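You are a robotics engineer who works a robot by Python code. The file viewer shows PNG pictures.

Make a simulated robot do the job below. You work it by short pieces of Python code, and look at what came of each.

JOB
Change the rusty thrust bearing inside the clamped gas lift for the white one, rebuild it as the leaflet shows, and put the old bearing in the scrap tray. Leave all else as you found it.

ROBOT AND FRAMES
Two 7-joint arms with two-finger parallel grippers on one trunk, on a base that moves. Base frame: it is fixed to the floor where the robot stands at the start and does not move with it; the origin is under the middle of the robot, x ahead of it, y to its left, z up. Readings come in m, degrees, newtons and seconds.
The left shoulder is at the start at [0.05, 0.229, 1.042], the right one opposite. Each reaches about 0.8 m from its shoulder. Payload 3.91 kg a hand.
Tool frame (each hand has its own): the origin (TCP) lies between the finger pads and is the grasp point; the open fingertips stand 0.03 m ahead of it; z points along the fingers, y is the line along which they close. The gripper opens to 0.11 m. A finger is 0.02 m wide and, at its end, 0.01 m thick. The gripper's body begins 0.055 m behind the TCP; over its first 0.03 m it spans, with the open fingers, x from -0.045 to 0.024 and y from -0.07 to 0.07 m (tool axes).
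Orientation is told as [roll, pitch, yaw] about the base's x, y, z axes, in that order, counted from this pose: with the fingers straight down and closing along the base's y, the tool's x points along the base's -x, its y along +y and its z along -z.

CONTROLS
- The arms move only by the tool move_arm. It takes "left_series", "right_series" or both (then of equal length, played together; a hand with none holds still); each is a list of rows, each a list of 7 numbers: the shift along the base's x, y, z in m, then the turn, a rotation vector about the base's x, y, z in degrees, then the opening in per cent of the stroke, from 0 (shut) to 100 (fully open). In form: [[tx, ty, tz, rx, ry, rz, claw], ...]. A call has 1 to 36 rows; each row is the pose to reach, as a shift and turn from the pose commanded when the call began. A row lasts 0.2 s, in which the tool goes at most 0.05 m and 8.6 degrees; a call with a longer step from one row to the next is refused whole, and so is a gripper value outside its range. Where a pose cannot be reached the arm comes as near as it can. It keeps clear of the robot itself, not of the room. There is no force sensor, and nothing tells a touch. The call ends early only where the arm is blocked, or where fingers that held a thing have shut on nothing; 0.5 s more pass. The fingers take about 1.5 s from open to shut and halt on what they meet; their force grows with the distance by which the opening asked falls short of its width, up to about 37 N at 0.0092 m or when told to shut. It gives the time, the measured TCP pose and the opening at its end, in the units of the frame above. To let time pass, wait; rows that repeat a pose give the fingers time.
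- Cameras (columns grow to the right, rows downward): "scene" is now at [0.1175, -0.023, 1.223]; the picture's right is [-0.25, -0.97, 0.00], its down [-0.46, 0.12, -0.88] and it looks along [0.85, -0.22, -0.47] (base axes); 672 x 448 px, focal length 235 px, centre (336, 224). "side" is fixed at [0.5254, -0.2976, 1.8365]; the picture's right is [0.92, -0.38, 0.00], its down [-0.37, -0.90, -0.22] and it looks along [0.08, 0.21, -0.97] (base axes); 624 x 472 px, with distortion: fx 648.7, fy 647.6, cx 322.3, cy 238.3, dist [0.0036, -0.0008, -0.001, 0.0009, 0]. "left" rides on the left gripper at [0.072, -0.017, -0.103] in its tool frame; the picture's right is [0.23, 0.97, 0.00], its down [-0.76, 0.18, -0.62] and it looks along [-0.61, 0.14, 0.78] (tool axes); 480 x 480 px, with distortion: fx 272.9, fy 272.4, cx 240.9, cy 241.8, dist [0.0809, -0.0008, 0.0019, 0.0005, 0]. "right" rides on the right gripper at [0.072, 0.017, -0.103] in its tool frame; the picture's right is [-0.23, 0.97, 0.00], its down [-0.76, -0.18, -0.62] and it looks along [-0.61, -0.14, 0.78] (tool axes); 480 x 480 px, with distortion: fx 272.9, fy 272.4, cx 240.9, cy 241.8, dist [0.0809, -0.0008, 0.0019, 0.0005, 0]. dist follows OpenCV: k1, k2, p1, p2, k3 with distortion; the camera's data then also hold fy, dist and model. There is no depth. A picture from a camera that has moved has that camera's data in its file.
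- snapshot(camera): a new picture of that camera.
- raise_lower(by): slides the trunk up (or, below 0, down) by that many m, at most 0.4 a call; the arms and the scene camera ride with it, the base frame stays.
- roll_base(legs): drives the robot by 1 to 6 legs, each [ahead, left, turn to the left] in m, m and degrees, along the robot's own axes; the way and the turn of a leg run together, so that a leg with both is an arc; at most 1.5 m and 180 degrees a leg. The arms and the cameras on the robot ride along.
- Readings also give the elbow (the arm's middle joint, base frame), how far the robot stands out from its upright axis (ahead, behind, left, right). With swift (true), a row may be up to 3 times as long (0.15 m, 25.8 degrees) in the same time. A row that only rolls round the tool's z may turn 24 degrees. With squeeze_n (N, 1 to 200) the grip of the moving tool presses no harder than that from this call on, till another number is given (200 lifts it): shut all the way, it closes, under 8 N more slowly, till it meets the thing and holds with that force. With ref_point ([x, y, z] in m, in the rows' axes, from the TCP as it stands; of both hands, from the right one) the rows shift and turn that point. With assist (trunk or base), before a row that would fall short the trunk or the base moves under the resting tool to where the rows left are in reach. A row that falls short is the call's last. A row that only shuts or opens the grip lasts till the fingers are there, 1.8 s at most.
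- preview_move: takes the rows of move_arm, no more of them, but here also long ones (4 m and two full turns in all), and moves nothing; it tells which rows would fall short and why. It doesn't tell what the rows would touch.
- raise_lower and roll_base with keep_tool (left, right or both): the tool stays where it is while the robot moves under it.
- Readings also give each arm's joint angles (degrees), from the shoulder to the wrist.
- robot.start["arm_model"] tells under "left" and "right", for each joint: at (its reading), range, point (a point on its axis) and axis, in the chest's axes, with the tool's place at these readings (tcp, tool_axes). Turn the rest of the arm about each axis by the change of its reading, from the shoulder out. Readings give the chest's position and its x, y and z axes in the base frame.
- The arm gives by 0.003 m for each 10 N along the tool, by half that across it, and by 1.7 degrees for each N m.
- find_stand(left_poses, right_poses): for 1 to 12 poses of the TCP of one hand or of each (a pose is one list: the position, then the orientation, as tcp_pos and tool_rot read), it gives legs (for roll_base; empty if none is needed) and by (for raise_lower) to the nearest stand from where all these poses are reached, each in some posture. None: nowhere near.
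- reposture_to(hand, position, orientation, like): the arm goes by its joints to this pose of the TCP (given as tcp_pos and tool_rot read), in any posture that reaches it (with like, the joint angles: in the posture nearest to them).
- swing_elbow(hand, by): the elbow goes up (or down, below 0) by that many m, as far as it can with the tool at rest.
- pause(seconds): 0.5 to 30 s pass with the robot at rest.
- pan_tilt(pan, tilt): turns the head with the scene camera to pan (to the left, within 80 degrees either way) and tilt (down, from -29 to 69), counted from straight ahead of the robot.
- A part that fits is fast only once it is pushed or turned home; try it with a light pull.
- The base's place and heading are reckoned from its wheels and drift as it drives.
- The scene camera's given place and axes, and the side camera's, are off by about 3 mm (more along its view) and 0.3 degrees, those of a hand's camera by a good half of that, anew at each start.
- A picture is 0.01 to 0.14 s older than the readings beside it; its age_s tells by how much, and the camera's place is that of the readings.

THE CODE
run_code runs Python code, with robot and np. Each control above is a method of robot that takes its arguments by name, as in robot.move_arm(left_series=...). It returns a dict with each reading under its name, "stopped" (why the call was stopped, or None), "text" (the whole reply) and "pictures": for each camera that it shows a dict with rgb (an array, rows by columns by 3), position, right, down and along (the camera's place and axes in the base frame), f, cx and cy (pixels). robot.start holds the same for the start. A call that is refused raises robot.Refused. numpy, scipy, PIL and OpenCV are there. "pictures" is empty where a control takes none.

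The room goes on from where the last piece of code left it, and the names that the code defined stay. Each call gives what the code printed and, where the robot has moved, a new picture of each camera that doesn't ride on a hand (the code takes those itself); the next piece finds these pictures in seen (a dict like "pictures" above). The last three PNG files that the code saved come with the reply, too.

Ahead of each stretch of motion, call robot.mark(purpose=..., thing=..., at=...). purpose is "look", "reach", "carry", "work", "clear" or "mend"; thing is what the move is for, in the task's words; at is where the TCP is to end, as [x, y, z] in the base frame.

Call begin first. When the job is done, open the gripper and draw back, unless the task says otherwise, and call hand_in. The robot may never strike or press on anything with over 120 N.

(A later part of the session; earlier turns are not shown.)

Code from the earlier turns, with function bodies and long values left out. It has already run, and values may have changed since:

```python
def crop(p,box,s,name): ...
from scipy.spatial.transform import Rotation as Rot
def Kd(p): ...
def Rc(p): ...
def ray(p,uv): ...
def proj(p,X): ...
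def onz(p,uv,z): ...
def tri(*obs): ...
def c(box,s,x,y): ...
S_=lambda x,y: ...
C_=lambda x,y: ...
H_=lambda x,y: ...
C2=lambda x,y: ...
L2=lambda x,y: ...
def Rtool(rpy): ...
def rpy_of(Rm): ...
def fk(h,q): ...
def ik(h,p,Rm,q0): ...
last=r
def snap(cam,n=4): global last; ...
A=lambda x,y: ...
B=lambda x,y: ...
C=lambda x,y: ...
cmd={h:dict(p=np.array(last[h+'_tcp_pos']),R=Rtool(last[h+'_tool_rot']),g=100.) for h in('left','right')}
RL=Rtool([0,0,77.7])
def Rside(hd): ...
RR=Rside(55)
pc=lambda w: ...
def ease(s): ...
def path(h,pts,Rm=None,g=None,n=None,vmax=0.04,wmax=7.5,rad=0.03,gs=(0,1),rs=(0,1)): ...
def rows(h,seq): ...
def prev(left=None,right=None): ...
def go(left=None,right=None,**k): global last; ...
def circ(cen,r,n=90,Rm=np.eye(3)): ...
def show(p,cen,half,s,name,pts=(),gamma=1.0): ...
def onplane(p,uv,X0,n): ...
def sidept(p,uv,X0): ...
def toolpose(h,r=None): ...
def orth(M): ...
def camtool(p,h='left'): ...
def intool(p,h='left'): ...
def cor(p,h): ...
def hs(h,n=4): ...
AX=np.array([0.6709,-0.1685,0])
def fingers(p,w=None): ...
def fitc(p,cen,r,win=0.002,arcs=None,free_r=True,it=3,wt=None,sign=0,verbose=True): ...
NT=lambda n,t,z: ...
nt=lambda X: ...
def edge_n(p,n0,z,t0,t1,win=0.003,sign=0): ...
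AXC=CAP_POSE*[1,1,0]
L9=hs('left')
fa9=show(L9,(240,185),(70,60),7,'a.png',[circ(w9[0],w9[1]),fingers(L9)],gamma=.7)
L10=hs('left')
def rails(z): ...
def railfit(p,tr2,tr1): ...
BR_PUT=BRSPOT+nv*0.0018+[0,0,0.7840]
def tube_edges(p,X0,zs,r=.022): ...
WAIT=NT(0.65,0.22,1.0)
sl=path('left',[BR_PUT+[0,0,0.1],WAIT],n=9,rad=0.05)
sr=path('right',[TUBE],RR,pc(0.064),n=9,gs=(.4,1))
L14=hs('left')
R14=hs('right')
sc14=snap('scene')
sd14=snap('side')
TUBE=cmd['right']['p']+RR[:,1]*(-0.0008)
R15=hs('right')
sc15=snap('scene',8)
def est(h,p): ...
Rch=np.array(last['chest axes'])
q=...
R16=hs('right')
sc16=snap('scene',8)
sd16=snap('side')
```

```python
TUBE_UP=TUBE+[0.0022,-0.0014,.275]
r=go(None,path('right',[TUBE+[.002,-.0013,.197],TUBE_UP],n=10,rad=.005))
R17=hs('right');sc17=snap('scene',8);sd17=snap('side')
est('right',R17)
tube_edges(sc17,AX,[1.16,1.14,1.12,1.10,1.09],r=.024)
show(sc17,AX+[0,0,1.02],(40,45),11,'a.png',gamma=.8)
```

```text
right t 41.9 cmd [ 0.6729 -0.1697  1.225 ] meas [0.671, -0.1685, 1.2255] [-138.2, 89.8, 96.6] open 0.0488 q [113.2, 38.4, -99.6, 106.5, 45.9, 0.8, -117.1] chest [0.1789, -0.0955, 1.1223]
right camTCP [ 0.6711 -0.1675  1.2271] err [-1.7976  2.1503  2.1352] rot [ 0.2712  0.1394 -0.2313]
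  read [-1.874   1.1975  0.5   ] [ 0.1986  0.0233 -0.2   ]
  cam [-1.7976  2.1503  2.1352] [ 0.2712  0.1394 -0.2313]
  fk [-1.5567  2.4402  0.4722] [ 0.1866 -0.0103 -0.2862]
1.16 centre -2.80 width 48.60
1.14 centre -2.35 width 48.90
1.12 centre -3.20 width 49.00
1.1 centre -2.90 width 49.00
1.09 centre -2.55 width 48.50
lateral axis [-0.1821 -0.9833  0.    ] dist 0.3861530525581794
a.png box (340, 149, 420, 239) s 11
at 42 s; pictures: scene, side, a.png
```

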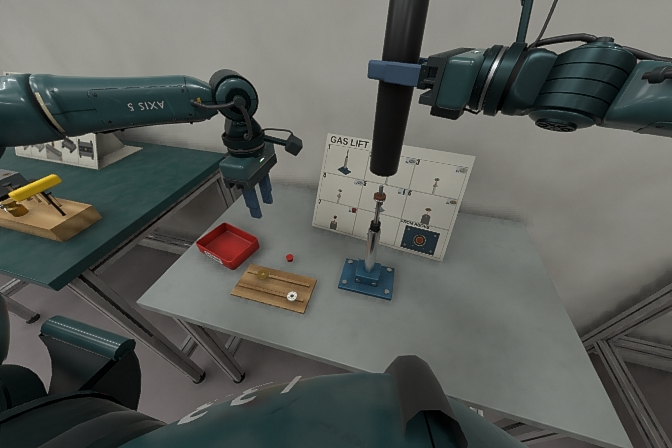

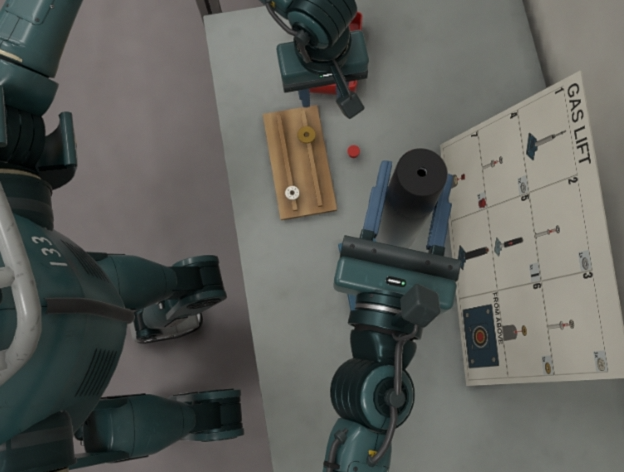

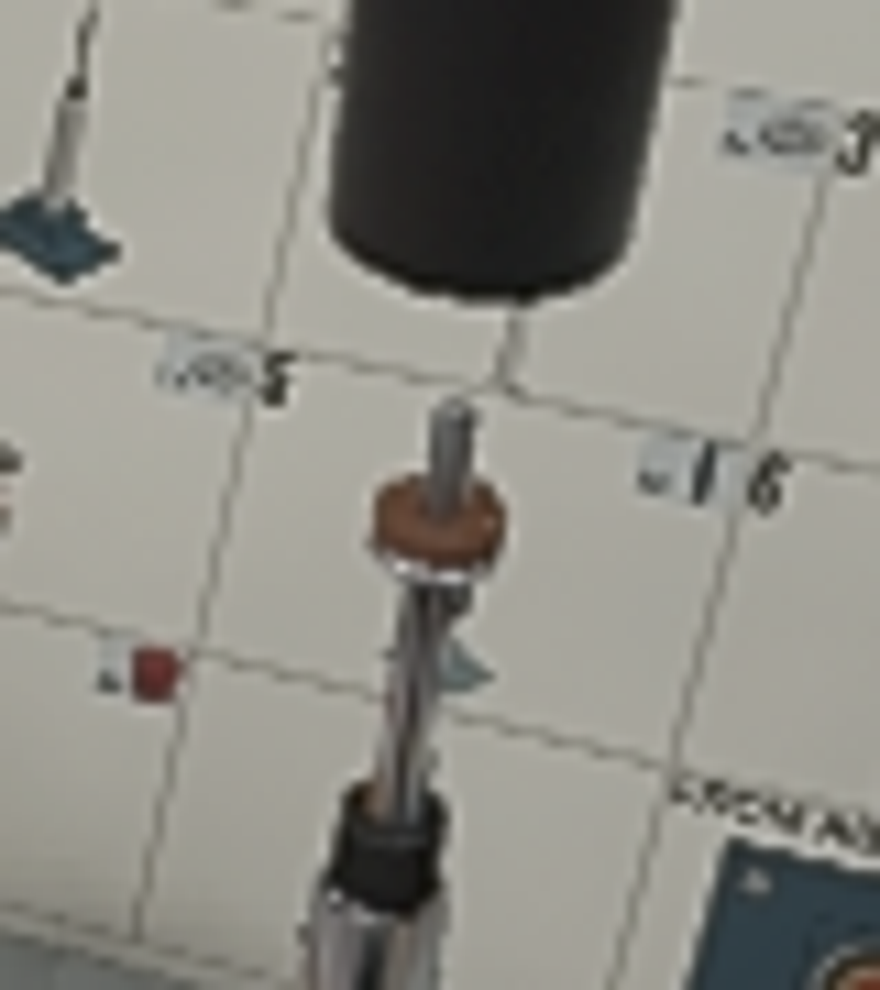

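```python
sd17=snap('side',12)
show(sd17,(422,172),(14,14),30,'a.png',gamma=.5)
show(sd16,(406,202),(14,14),30,'b.png',gamma=.5)
f=show(sc17,AX+[0,0,1.02],(18,20),25,'c.png',gamma=.8)
f0=lambda x,y:c((340,149),11,x,y)
for n,q in dict(pin=(455,403),bl=(374,508),br=(507,520),wl=(368,545),wr=(500,556),tubeL=(330,225),tubeR=(632,245),bump=(395,810)).items(): print(n,sidept(sc17,f0(*q),AX))
```

```text
a.png box (408, 158, 436, 186) s 30
b.png box (392, 188, 420, 216) s 30
c.png box (362, 174, 398, 214) s 25
pin [  -2.1 1040.5]
bl [ -13.4 1017.1]
br [   9.8 1018.2]
wl [ -13.6 1009. ]
wr [   9.7 1010.4]
tubeL [ -26.4 1071.3]
tubeR [  21.9 1073.7]
bump [ -1.9 947.7]
at 42 s; pictures: a.png, b.png, c.png
```

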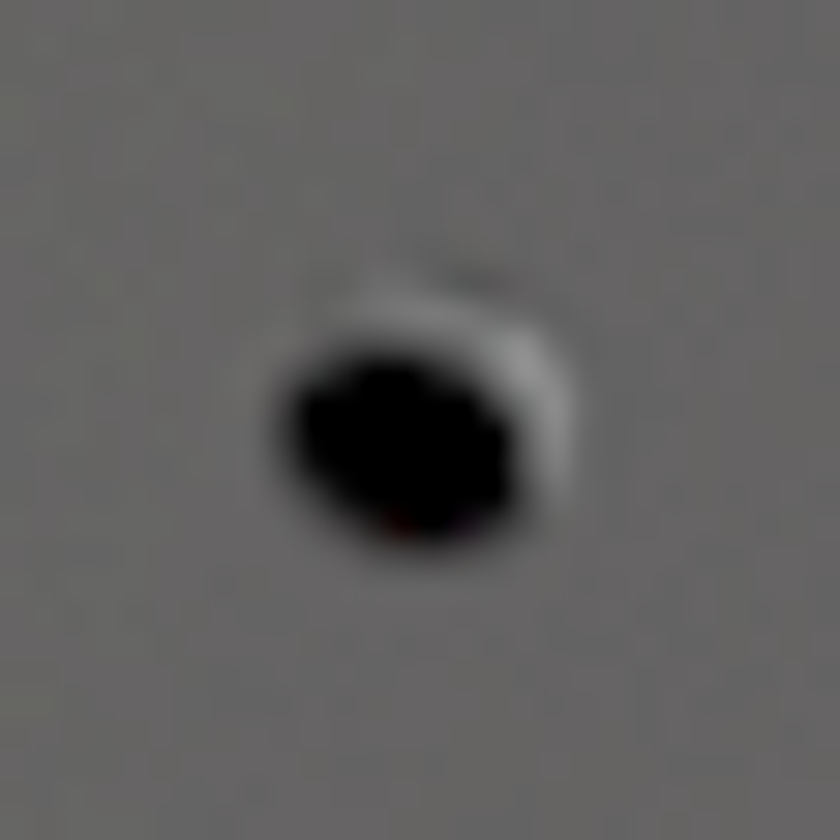

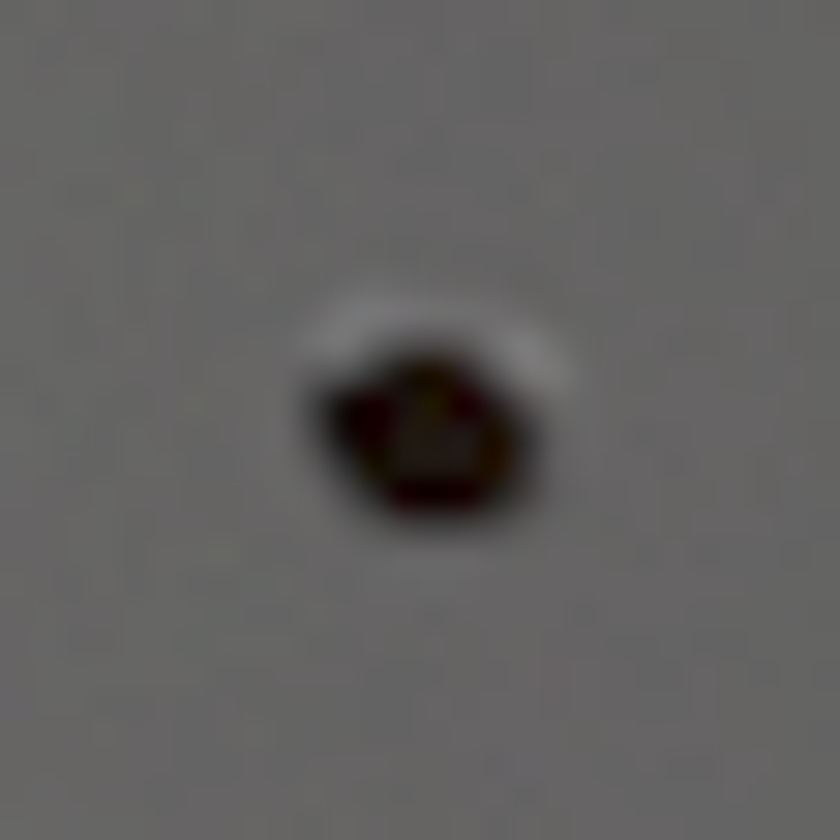

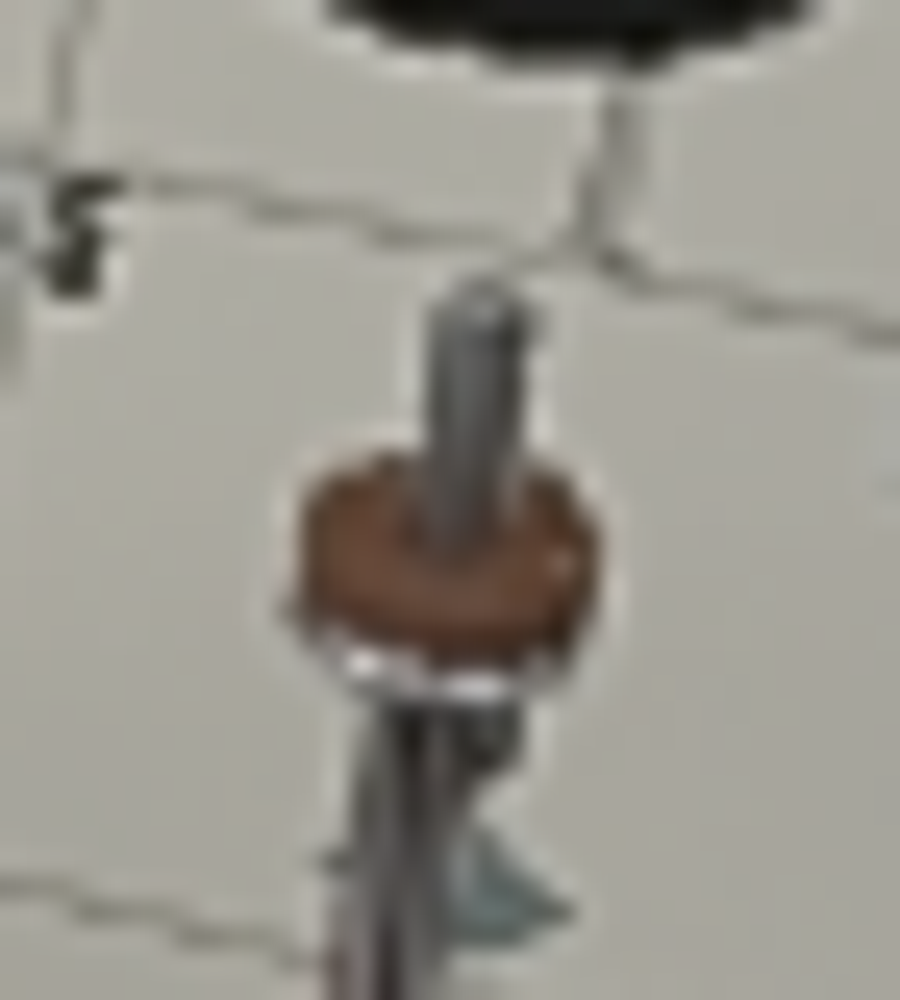

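```python
PARK=NT(0.58,-0.07,0.900)
sr=path('right',[PARK*[1,1,0]+[0,0,1.215],PARK],n=20,rad=0.06)
prev(None,sr)
print([nt(s[0]).round(3) for s in sr[:9]])
robot.mark(purpose='carry',thing='black outer tube of the gas lift',at=list(PARK))
r=go(None,sr)
R18=hs('right');sc18=snap('scene',8);sd18=snap('side',8)
est('right',R18)
show(sd18,(350,260),(80,70),7,'a.png',gamma=.7)
show(sc18,(400,260),(80,90),6,'b.png',gamma=.7)
```

```text
every row is in reach
[array([ 0.691, -0.021,  1.225]), array([ 0.683, -0.025,  1.224]), array([ 0.671, -0.03 ,  1.223]), array([ 0.653, -0.038,  1.221]), array([ 0.63 , -0.048,  1.219]), array([ 0.606, -0.059,  1.211]), array([ 0.588, -0.067,  1.192]), array([ 0.58 , -0.07 ,  1.165]), array([ 0.58 , -0.07 ,  1.137])]
right t 46.2 cmd [ 0.5511 -0.1939  0.9   ] meas [0.5505, -0.1938, 0.9021] [-155.0, 89.7, 79.8] open 0.0489 q [27.6, 48.3, -64.2, 119.2, -8.4, 5.8, -126.8] chest [0.1783, -0.0952, 1.1244]
right camTCP [ 0.5498 -0.1929  0.9021] err [-1.2684  1.0229  2.0961] rot [ 0.1909  0.0223 -0.237 ]
  read [-0.6009  0.0757  2.1   ] [ 0.2954 -0.0526 -0.2   ]
  cam [-1.2684  1.0229  2.0961] [ 0.1909  0.0223 -0.237 ]
  fk [-2.7805  1.878   3.2759] [ 0.1992 -0.1072 -0.1998]
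a.png box (270, 190, 430, 330) s 7
b.png box (320, 170, 480, 350) s 6
at 46 s; pictures: scene, side, a.png, b.png
```

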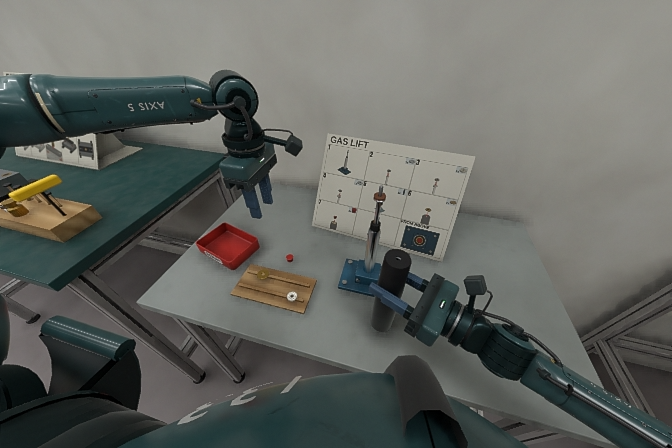

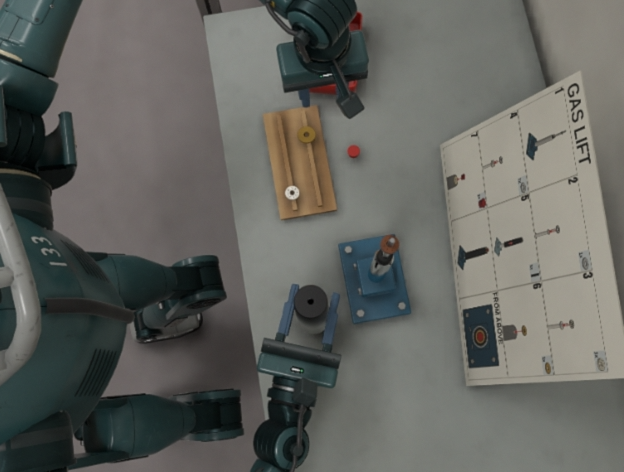

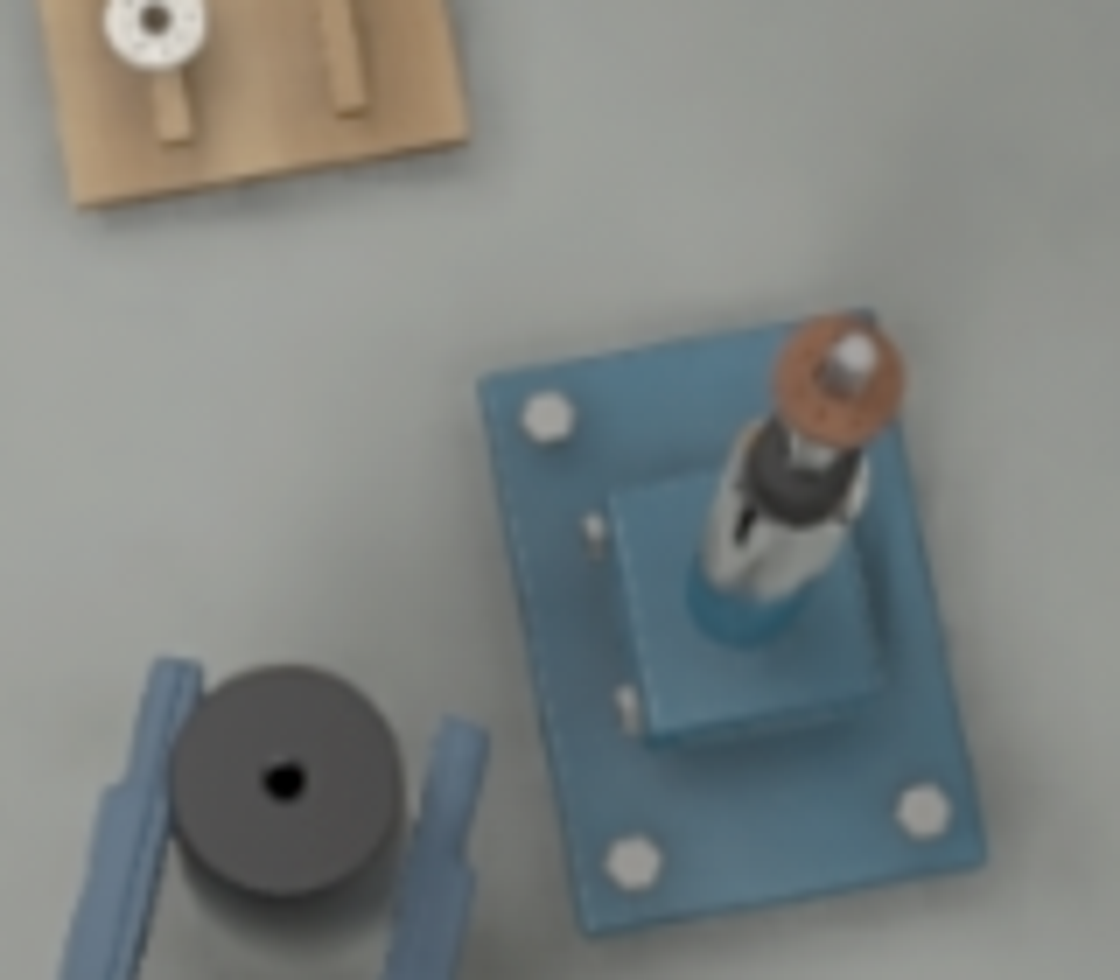

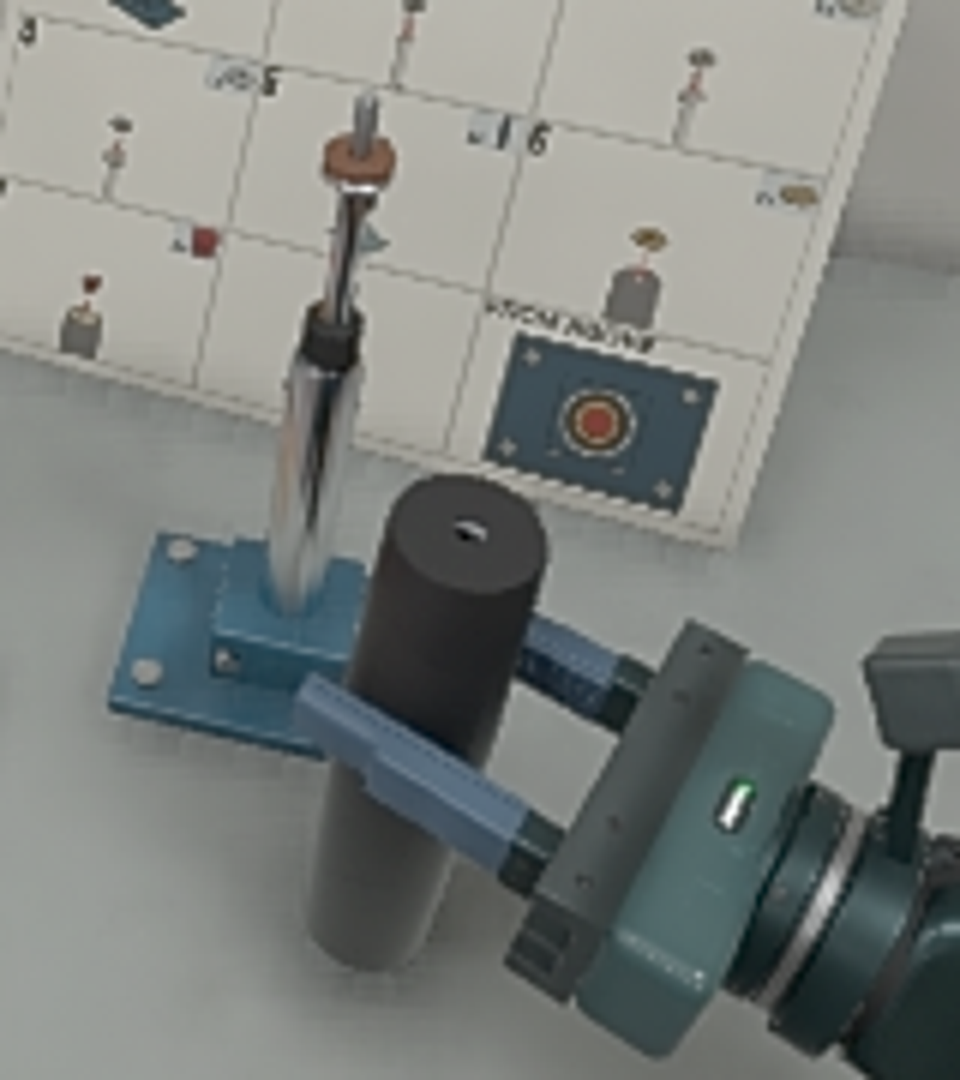

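```python
sl=path('left',[NT(0.67,0.13,1.10),AXC+[0,0,1.10],AXC+[0,0,1.056]],g=pc(0.034),rad=0.06,gs=(.2,.6),n=13)
print([nt(s[0]).round(3) for s in sl[-6:]])
robot.mark(purpose='reach',thing='rusty thrust bearing',at=list(AXC+[0,0,1.044]))
r=go(sl)
L19=hs('left',8);sc19=snap('scene',8)
est('left',L19)
fa19=show(L19,(240,175),(50,50),10,'a.png',gamma=.8)
fb19=show(L19,PARK+[0,0,.078],(45,45),10,'b.png',gamma=.7)
crop(L19,(0,0,480,300),2,'c.png')
```

```text
[array([0.681, 0.056, 1.1  ]), array([0.686, 0.025, 1.1  ]), array([ 0.691, -0.006,  1.094]), array([ 0.693, -0.019,  1.076]), array([ 0.693, -0.019,  1.061]), array([ 0.693, -0.019,  1.056])]
left t 49.9 cmd [ 0.672  -0.1686  1.056 ] meas [0.6732, -0.1687, 1.0555] [-0.1, -0.2, 77.9] open 0.0339 q [114.6, 13.9, -104.1, 76.7, -65.1, 88.5, -30.1] chest [0.1788, -0.0955, 1.1229]
left camTCP [ 0.6732 -0.1697  1.0561] err [ 1.1809 -1.0882  0.1407] rot [ 0.2641 -0.0541  0.2642]
  read [ 1.2039 -0.0634 -0.5   ] [ 0.1744 -0.14    0.1998]
  cam [ 1.1809 -1.0882  0.1407] [ 0.2641 -0.0541  0.2642]
  fk [ 0.6957  0.0184 -0.5194] [0.1359 0.     0.1977]
a.png box (190, 125, 290, 225) s 10
b.png box (397, 80, 487, 170) s 10
at 50 s; pictures: scene, side, a.png, b.png, c.png
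```

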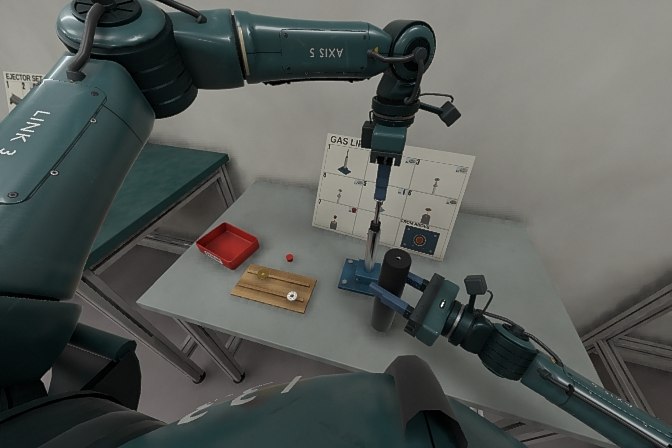

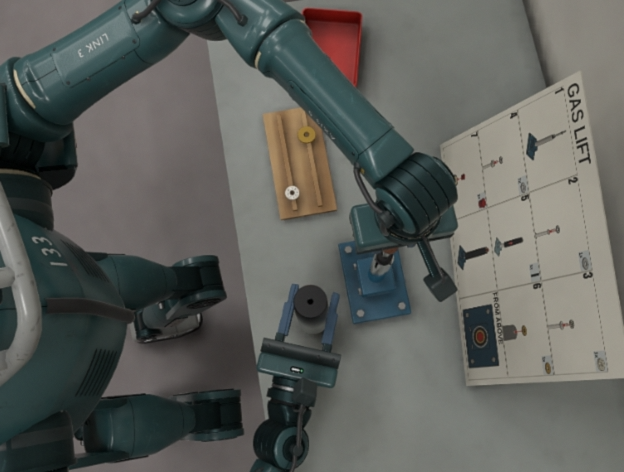

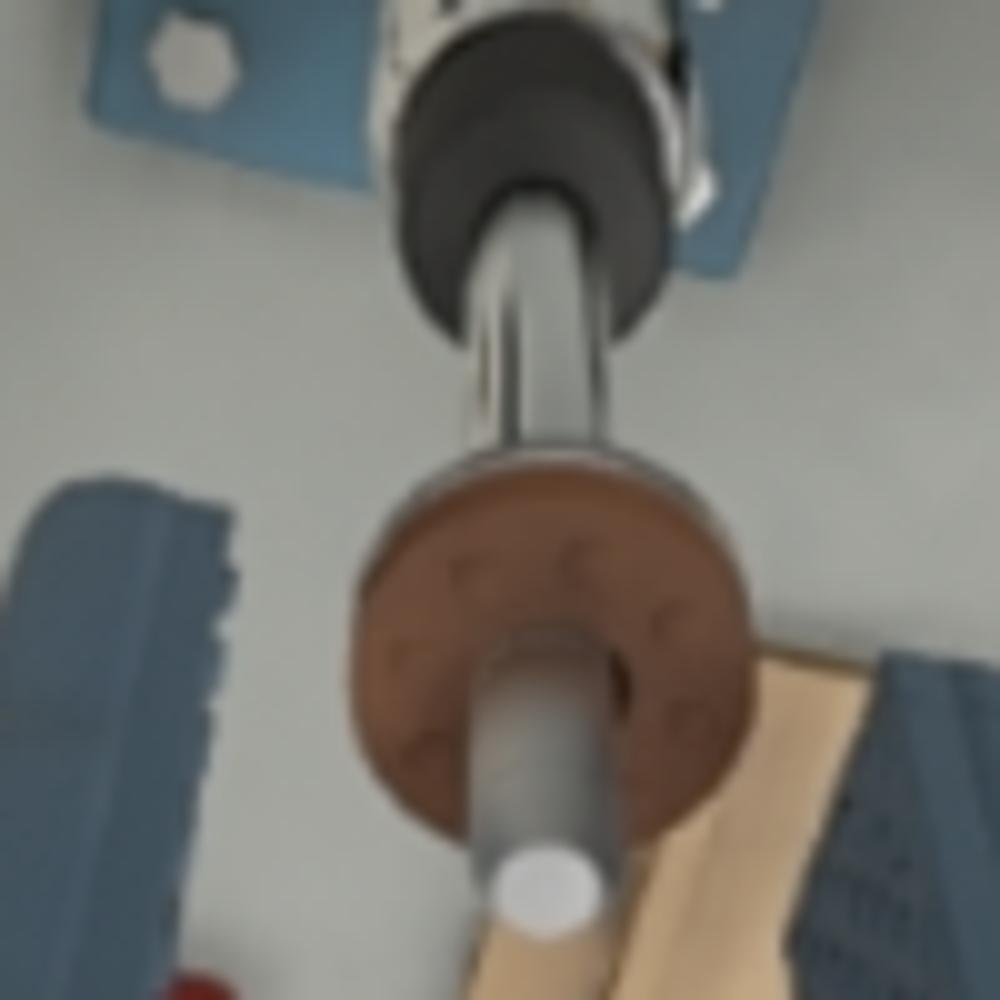

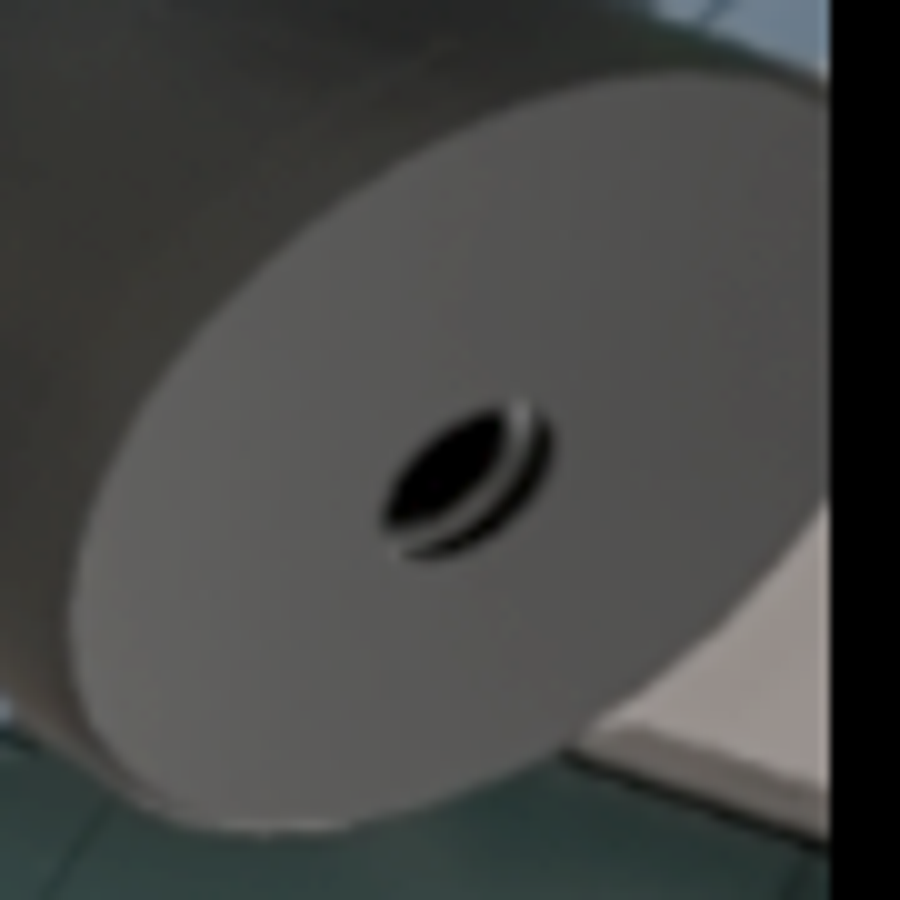

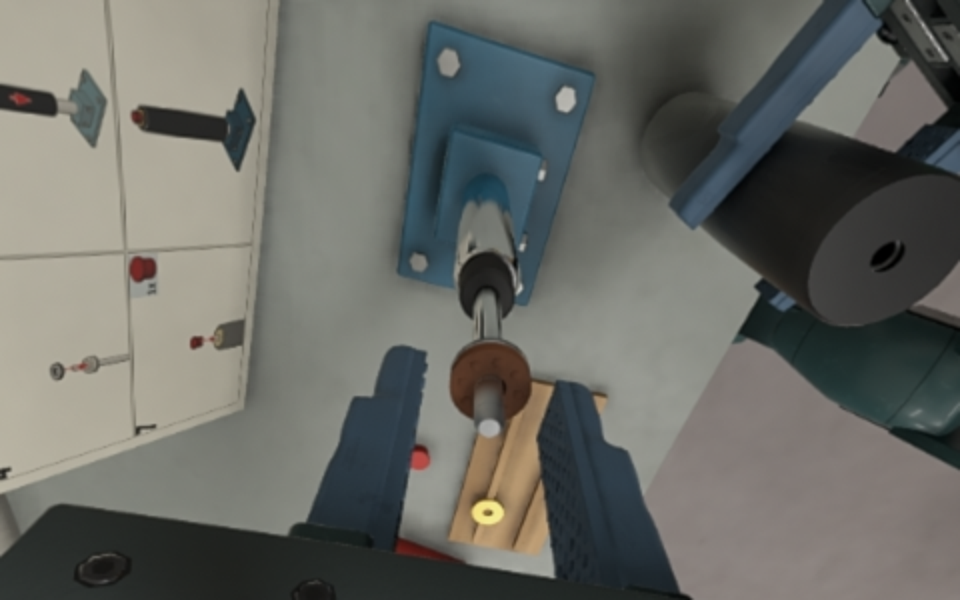

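```python
def pinfit(p,uv,dz):
    X=onz(p,uv,p['tcp'][2]-dz);return fitc(p,X,.0028,win=.001,wt=[1,1,1])
p9=pinfit(L9,fa9(503,577),.0202)
p10=pinfit(L10,fa9(504,611),.016)
p19=pinfit(L19,fa19(548,890),.015)
b19=fitc(L19,onz(L19,fa19(553,680),L19['tcp'][2]-.0375),.012,arcs=[(-10,55),(125,190)],wt=[-1,-1,-1])
print('bolt',[nt(onz(p,uv,.752)-p['tcp']) for p,uv in[(L9,fa9(273,40)),(L10,fa9(272,48)),(L19,fa19(194,62))]])
ax=p19[0]*[1,1,0]
d=L19['position']-ax;d[2]=0;d/=np.linalg.norm(d)
for n,q,rr in[('lower washer bottom',(552,440),.012),('bearing bottom',(552,463),.012),('bearing top edge',(552,498),.012),('pin foot',(548,620),.004)]:
    print(n,onplane(L19,fa19(*q),ax+d*rr,d))
tt=fitc(L19,onz(L19,fb19(468,480),.978),.022,arcs=[(100,300)],wt=[1,1,1])
d=L19['position']-tt[0];d[2]=0;d/=np.linalg.norm(d)
for q in[(503,530),(488,511),(475,494)]:print(onplane(L19,fb19(*q),tt[0]-d*.0047,d))
show(L19,(240,185),(40,40),12,'a.png',[circ(b19[0],b19[1]),circ(p19[0],p19[1],20),circ(b19[0]-[0,0,.006],b19[1],60)],gamma=.8)
```

```text
fit [ 0.6718 -0.1681  1.0409] r 2.73 med res 0.05 n 120 in tool [ 0.0274 -0.4202 20.2032]
fit [ 0.6725 -0.1679  1.0413] r 2.73 med res 0.08 n 120 in tool [-0.3087 -0.2522 16.0018]
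fit [ 0.6721 -0.1689  1.0411] r 2.76 med res 0.05 n 120 in tool [-0.4779  1.2584 15.0025]
fit [ 0.6715 -0.1682  1.0186] r 11.93 med res 0.05 n 46 in tool [-0.9525  1.9104 37.505 ]
bolt [array([ 0.0372,  0.0564, -0.3091]), array([ 0.037 ,  0.0567, -0.3053]), array([ 0.0343,  0.0569, -0.3041])]
lower washer bottom [ 0.6719 -0.1809  1.0127]
bearing bottom [ 0.6719 -0.1809  1.0158]
bearing top edge [ 0.6719 -0.1809  1.0203]
pin foot [ 0.6719 -0.1729  1.019 ]
fit [ 0.5495 -0.1923  0.978 ] r 21.65 med res 0.07 n 67 in tool [ 48.2095 116.2681  77.9204]
[ 0.5456 -0.1894  0.9772]
[ 0.5454 -0.1898  0.9749]
[ 0.5453 -0.1902  0.9728]
a.png box (200, 145, 280, 225) s 12
at 50 s; pictures: a.png
```

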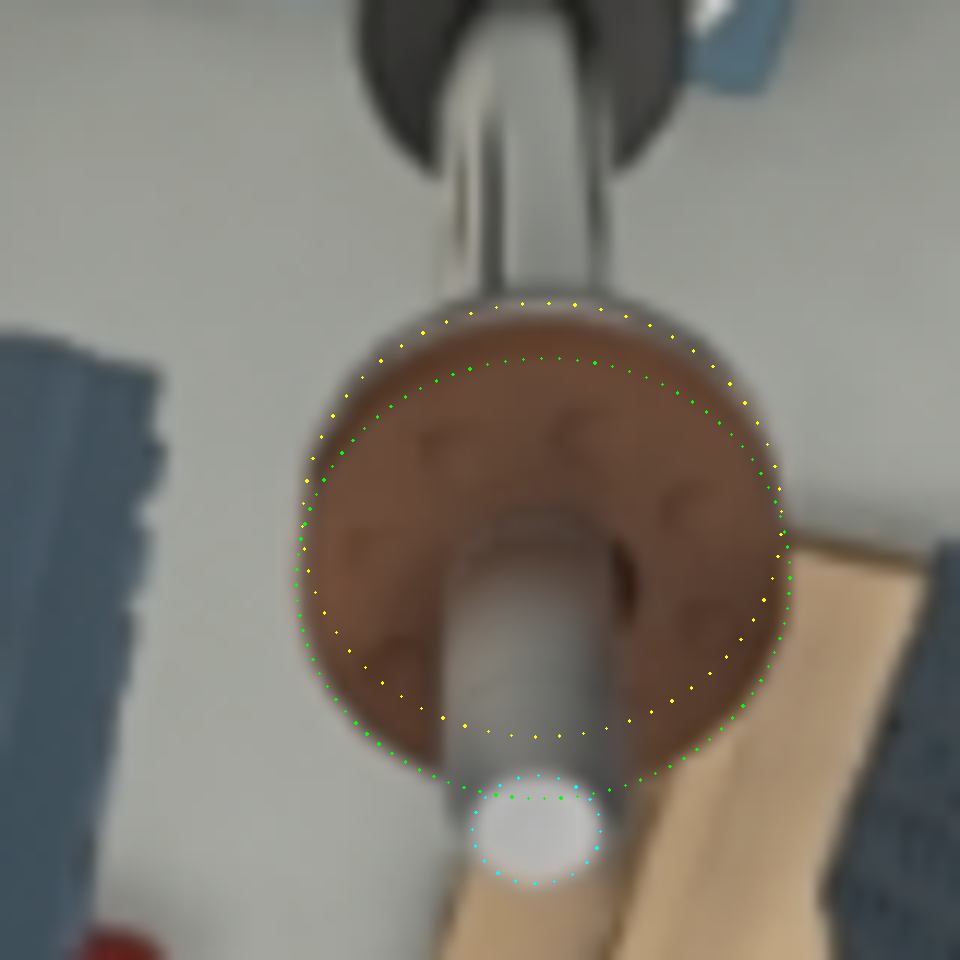

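```python
OLD_POSE=AXC+RL@np.array([-0.0005,0.0013,0])+[0,0,1.0472]
r=go(path('left',[OLD_POSE],g=pc(.030),n=3)+[(OLD_POSE,RL,0.)],squeeze_n=20)
L20=hs('left',6)
p20=fitc(L20,L20['tcp']-[0,0,.0062],.0028,win=.0015,wt=[1,1,1])
show(L20,(240,195),(45,45),10,'a.png',gamma=.8)
if 0.021<last['left_opening']<0.026:
    robot.mark(purpose='carry',thing='rusty thrust bearing',at=[0.76,0.248,0.78])
    r=go(path('left',[OLD_POSE+[0,0,.016]],n=4))
    L21=hs('left',6);sc21=snap('scene',6)
    show(L21,(240,185),(45,45),10,'b.png',gamma=.8)
    show(sc21,AX+[0,0,1.02],(25,25),16,'c.png',gamma=.8)
```

```text
left t 51.6 cmd [ 0.6708 -0.1679  1.0472] meas [0.6721, -0.1683, 1.0463] [-0.4, 0.3, 78.0] open 0.0223 q [114.1, 14.8, -104.3, 78.6, -65.9, 87.0, -29.2] chest [0.1791, -0.0956, 1.1229]
left camTCP [ 0.6699 -0.1684  1.0461] err [-0.9716 -0.5749 -1.094 ] rot [-0.3037 -0.248   0.1624]
fit [ 0.6707 -0.1692  1.0399] r 2.72 med res 0.06 n 120 in tool [ 0.4952 -0.9734  6.2075]
a.png box (195, 150, 285, 240) s 10
left t 52.8 cmd [ 0.6708 -0.1679  1.0632] meas [0.6706, -0.1686, 1.0619] [-0.4, 0.1, 78.0] open 0.0225 q [115.3, 14.4, -103.4, 77.4, -65.1, 88.9, -29.6] chest [0.1789, -0.0957, 1.1229]
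left camTCP [ 0.6708 -0.1683  1.0633] err [-0.0078 -0.4296  0.079 ] rot [-0.1675 -0.392   0.2365]
b.png box (195, 140, 285, 230) s 10
c.png box (355, 169, 405, 219) s 16
at 53 s; pictures: scene, side, a.png, b.png, c.png
```

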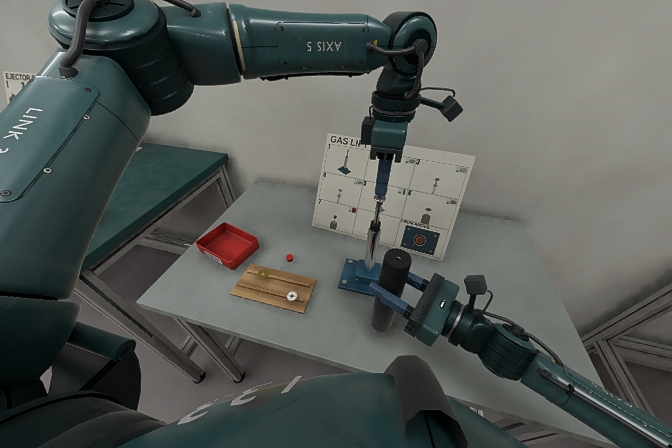

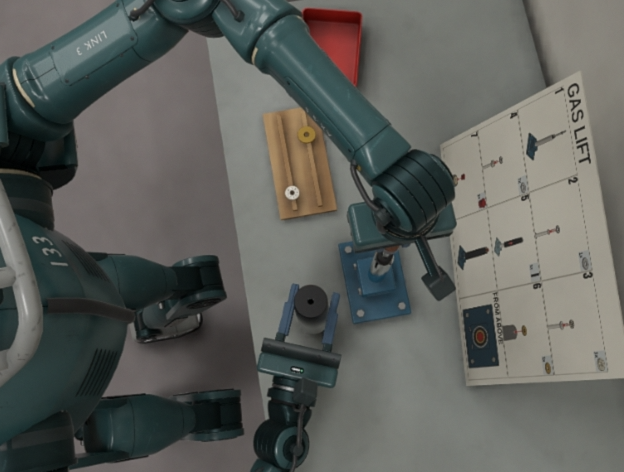

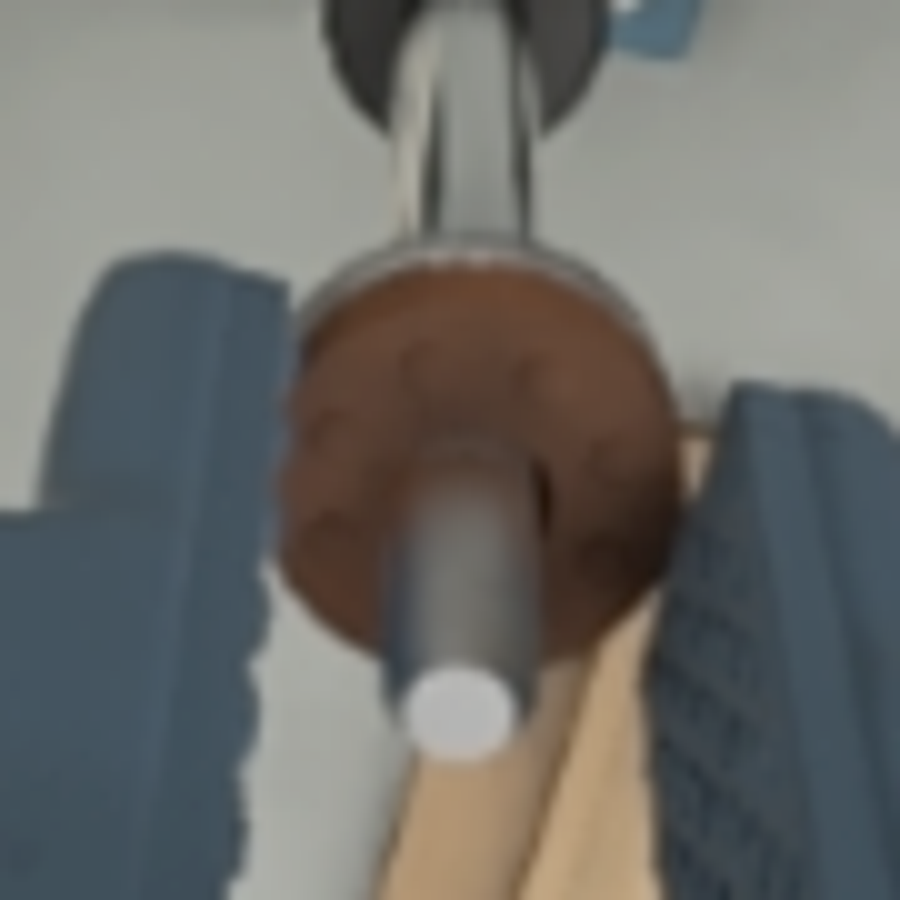

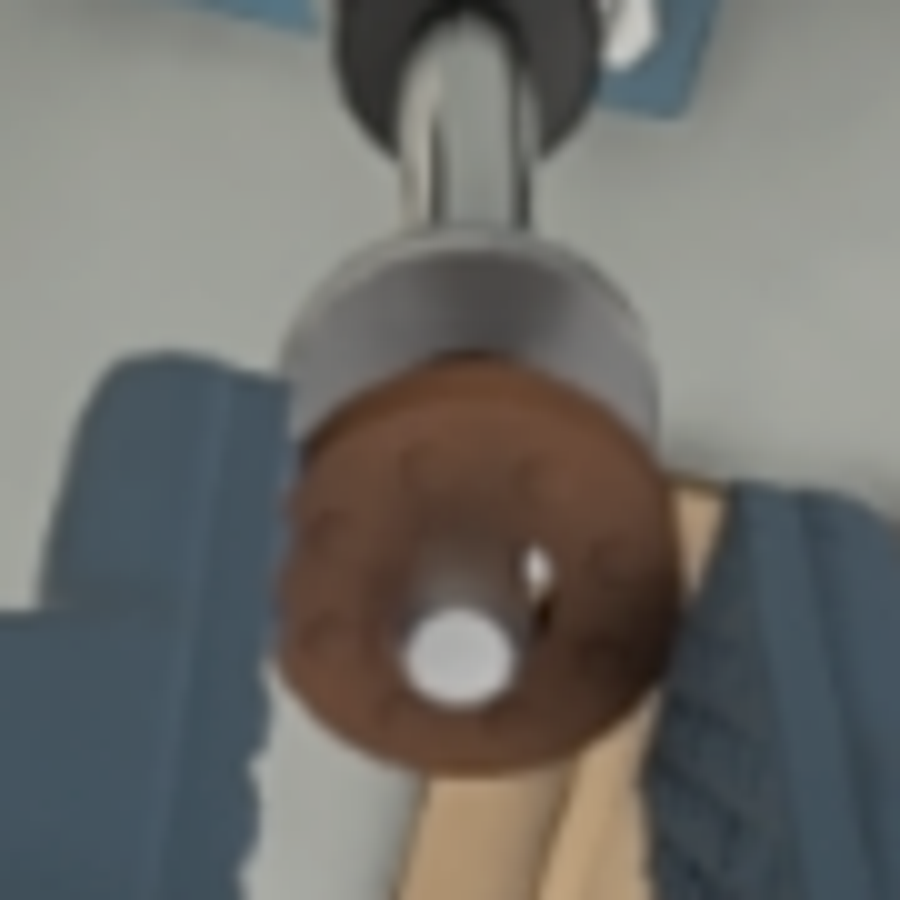

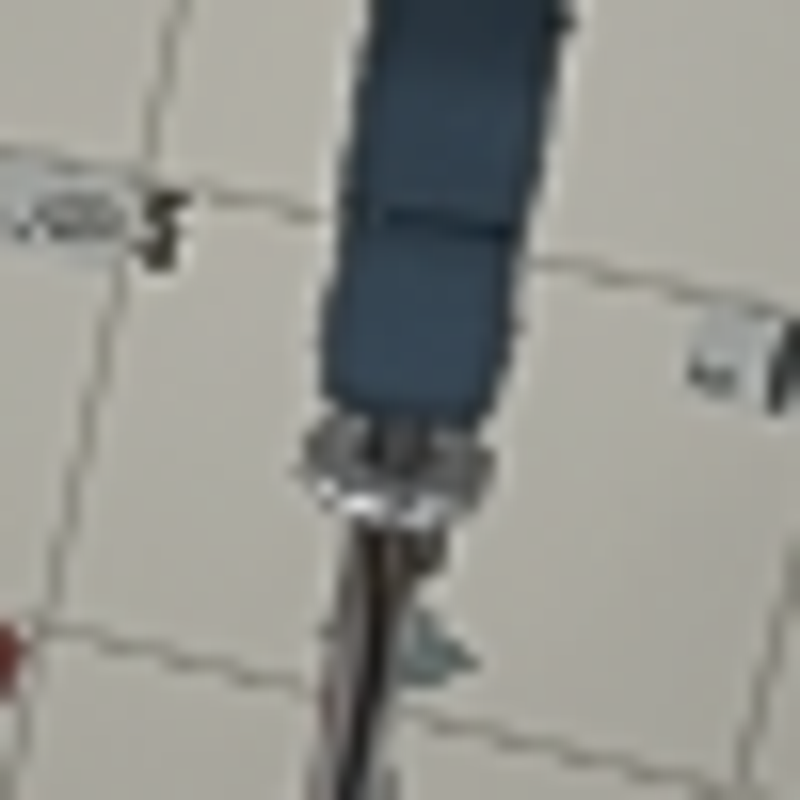

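```python
TRAY=np.array([0.759,0.247,0.])
print(nt(TRAY))
sl=path('left',[OLD_POSE+[.0006,0,.075],NT(0.688,0.28,1.09),TRAY+[0,0,0.92],TRAY+[0,0,0.777]],rad=0.07)
print(len(sl),[nt(s[0]).round(3) for s in sl[:6]])
prev(sl)
r=go(sl)
L22=hs('left');sc22=snap('scene',6)
crop(L22,(0,0,480,300),2,'a.png')
show(sc22,TRAY+[0,0,.76],(45,40),10,'b.png',gamma=.8)
```

```text
[0.6875 0.4054 0.    ]
23 [array([ 0.691, -0.019,  1.067]), array([ 0.691, -0.019,  1.077]), array([ 0.692, -0.018,  1.094]), array([ 0.692, -0.004,  1.112]), array([0.691, 0.026, 1.116]), array([0.691, 0.064, 1.113])]
every row is in reach
left t 57.7 cmd [0.759 0.247 0.777] meas [0.7574, 0.2477, 0.7779] [-0.2, 0.1, 77.9] open 0.0228 q [87.8, 58.9, -117.9, 70.3, -80.2, 61.5, -80.3] chest [0.18, -0.0959, 1.1233]
left camTCP [0.7589 0.2475 0.7783] err [-0.0915  0.5193  1.2659] rot [-0.1018 -0.1899  0.1208]
b.png box (182, 205, 272, 285) s 10
at 58 s; pictures: scene, side, a.png, b.png
```

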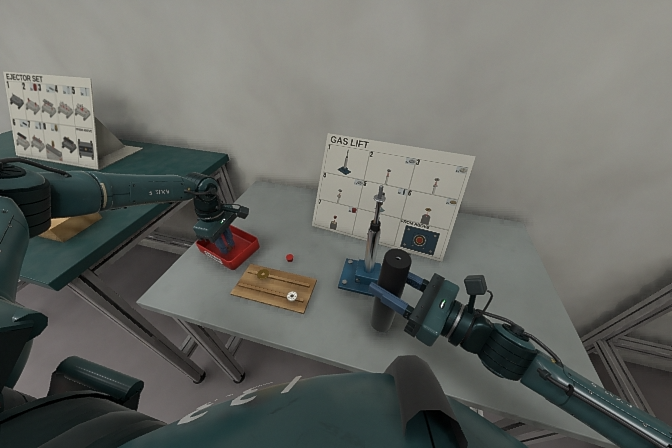

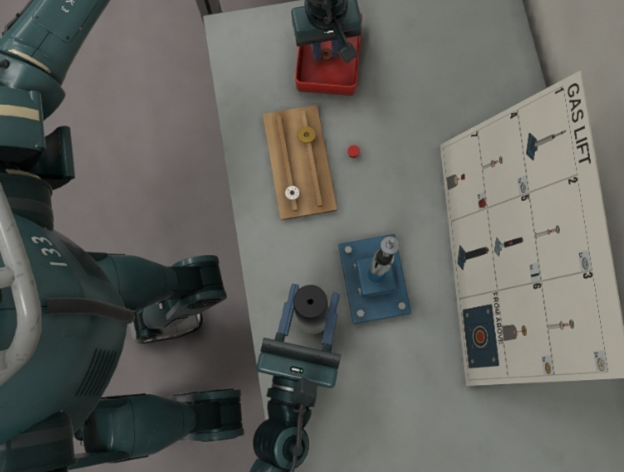

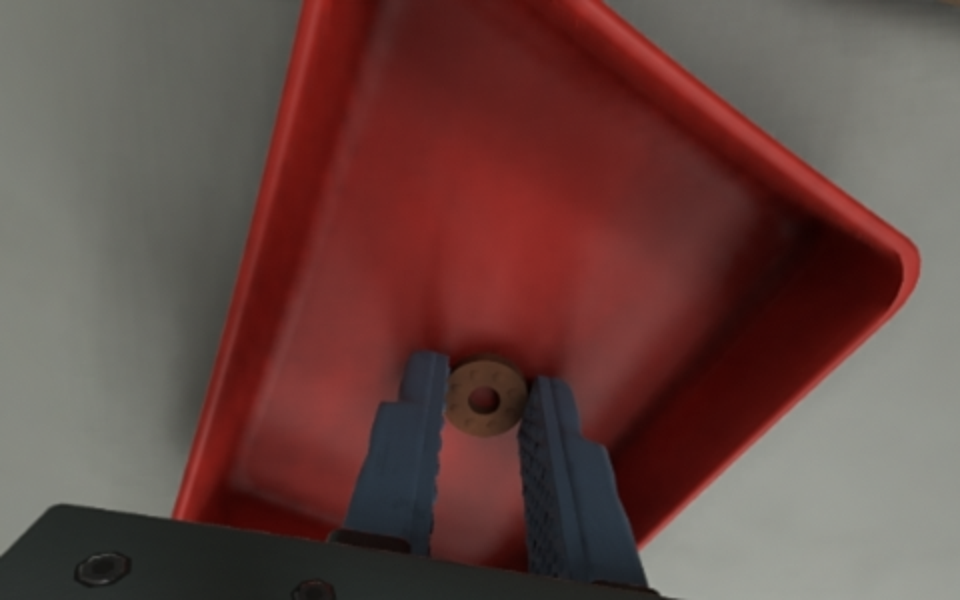

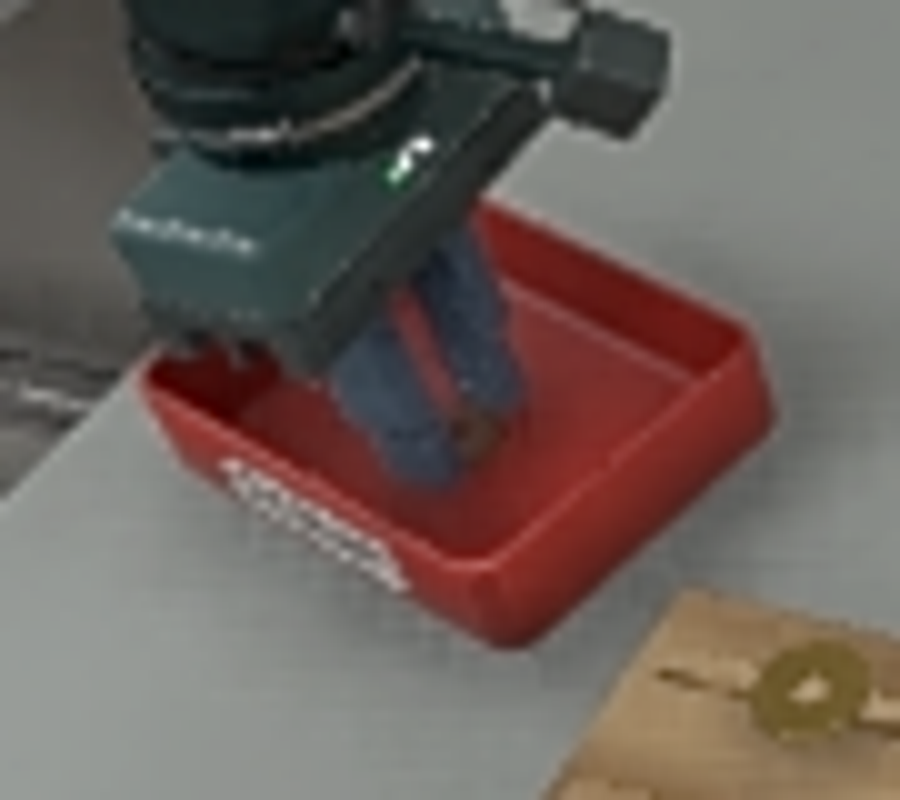

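```python
robot.mark(purpose='clear',thing='rusty thrust bearing',at=list(cmd['left']['p']))
r=go([(cmd['left']['p'],RL,pc(.034))])
NEW=NT(0.5795,0.1525,0)
robot.mark(purpose='reach',thing='white thrust bearing',at=list(NEW+[0,0,.786]))
sl=path('left',[TRAY+[0,0,0.865],NEW+[0,0,0.845],NEW+[0,0,0.797]],rad=0.045)
print([nt(s[0]).round(3) for s in sl[:7]])
r=go(sl)
L23=hs('left',6);est('left',L23)
b23=fitc(L23,NEW+[0,0,.759],.012,win=.004,arcs=[(-20,200)],wt=[0,0,1]);print(nt(b23[0]))
fa23=show(L23,(220,165),(110,90),5,'a.png',[circ(b23[0],b23[1],40)])
```

```text
left t 58.5 cmd [0.759 0.247 0.777] meas [0.7576, 0.2481, 0.7773] [-0.2, 0.1, 77.9] open 0.0334 q [87.7, 58.9, -117.9, 70.2, -80.1, 61.4, -80.5] chest [0.1802, -0.0959, 1.1233]
[array([0.688, 0.405, 0.783]), array([0.688, 0.405, 0.801]), array([0.687, 0.405, 0.831]), array([0.678, 0.384, 0.86 ]), array([0.663, 0.348, 0.86 ]), array([0.648, 0.312, 0.858]), array([0.632, 0.276, 0.855])]
left t 61.4 cmd [0.5988 0.0235 0.797 ] meas [0.5972, 0.0264, 0.7952] [-0.1, 0.1, 77.9] open 0.0334 q [91.8, 49.0, -119.9, 115.4, -102.1, 63.8, -20.6] chest [0.1792, -0.0952, 1.1241]
left camTCP [0.5973 0.0251 0.7956] err [-1.5039  1.5988 -1.4028] rot [-0.0783 -0.097   0.3336]
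  read [-1.5706  2.9416 -1.8   ] [-0.1189 -0.0766  0.2001]
  cam [-1.5039  1.5988 -1.4028] [-0.0783 -0.097   0.3336]
  fk [-1.6486  2.518  -2.0591] [-0.0519 -0.0905  0.2355]
fit [0.6002 0.0233 0.759 ] r 12.28 med res 0.05 n 74 in tool [ 1.0951 -3.1273 36.6044]
[0.5809 0.1526 0.759 ]
a.png box (110, 75, 330, 255) s 5
at 61 s; pictures: scene, side, a.png
```

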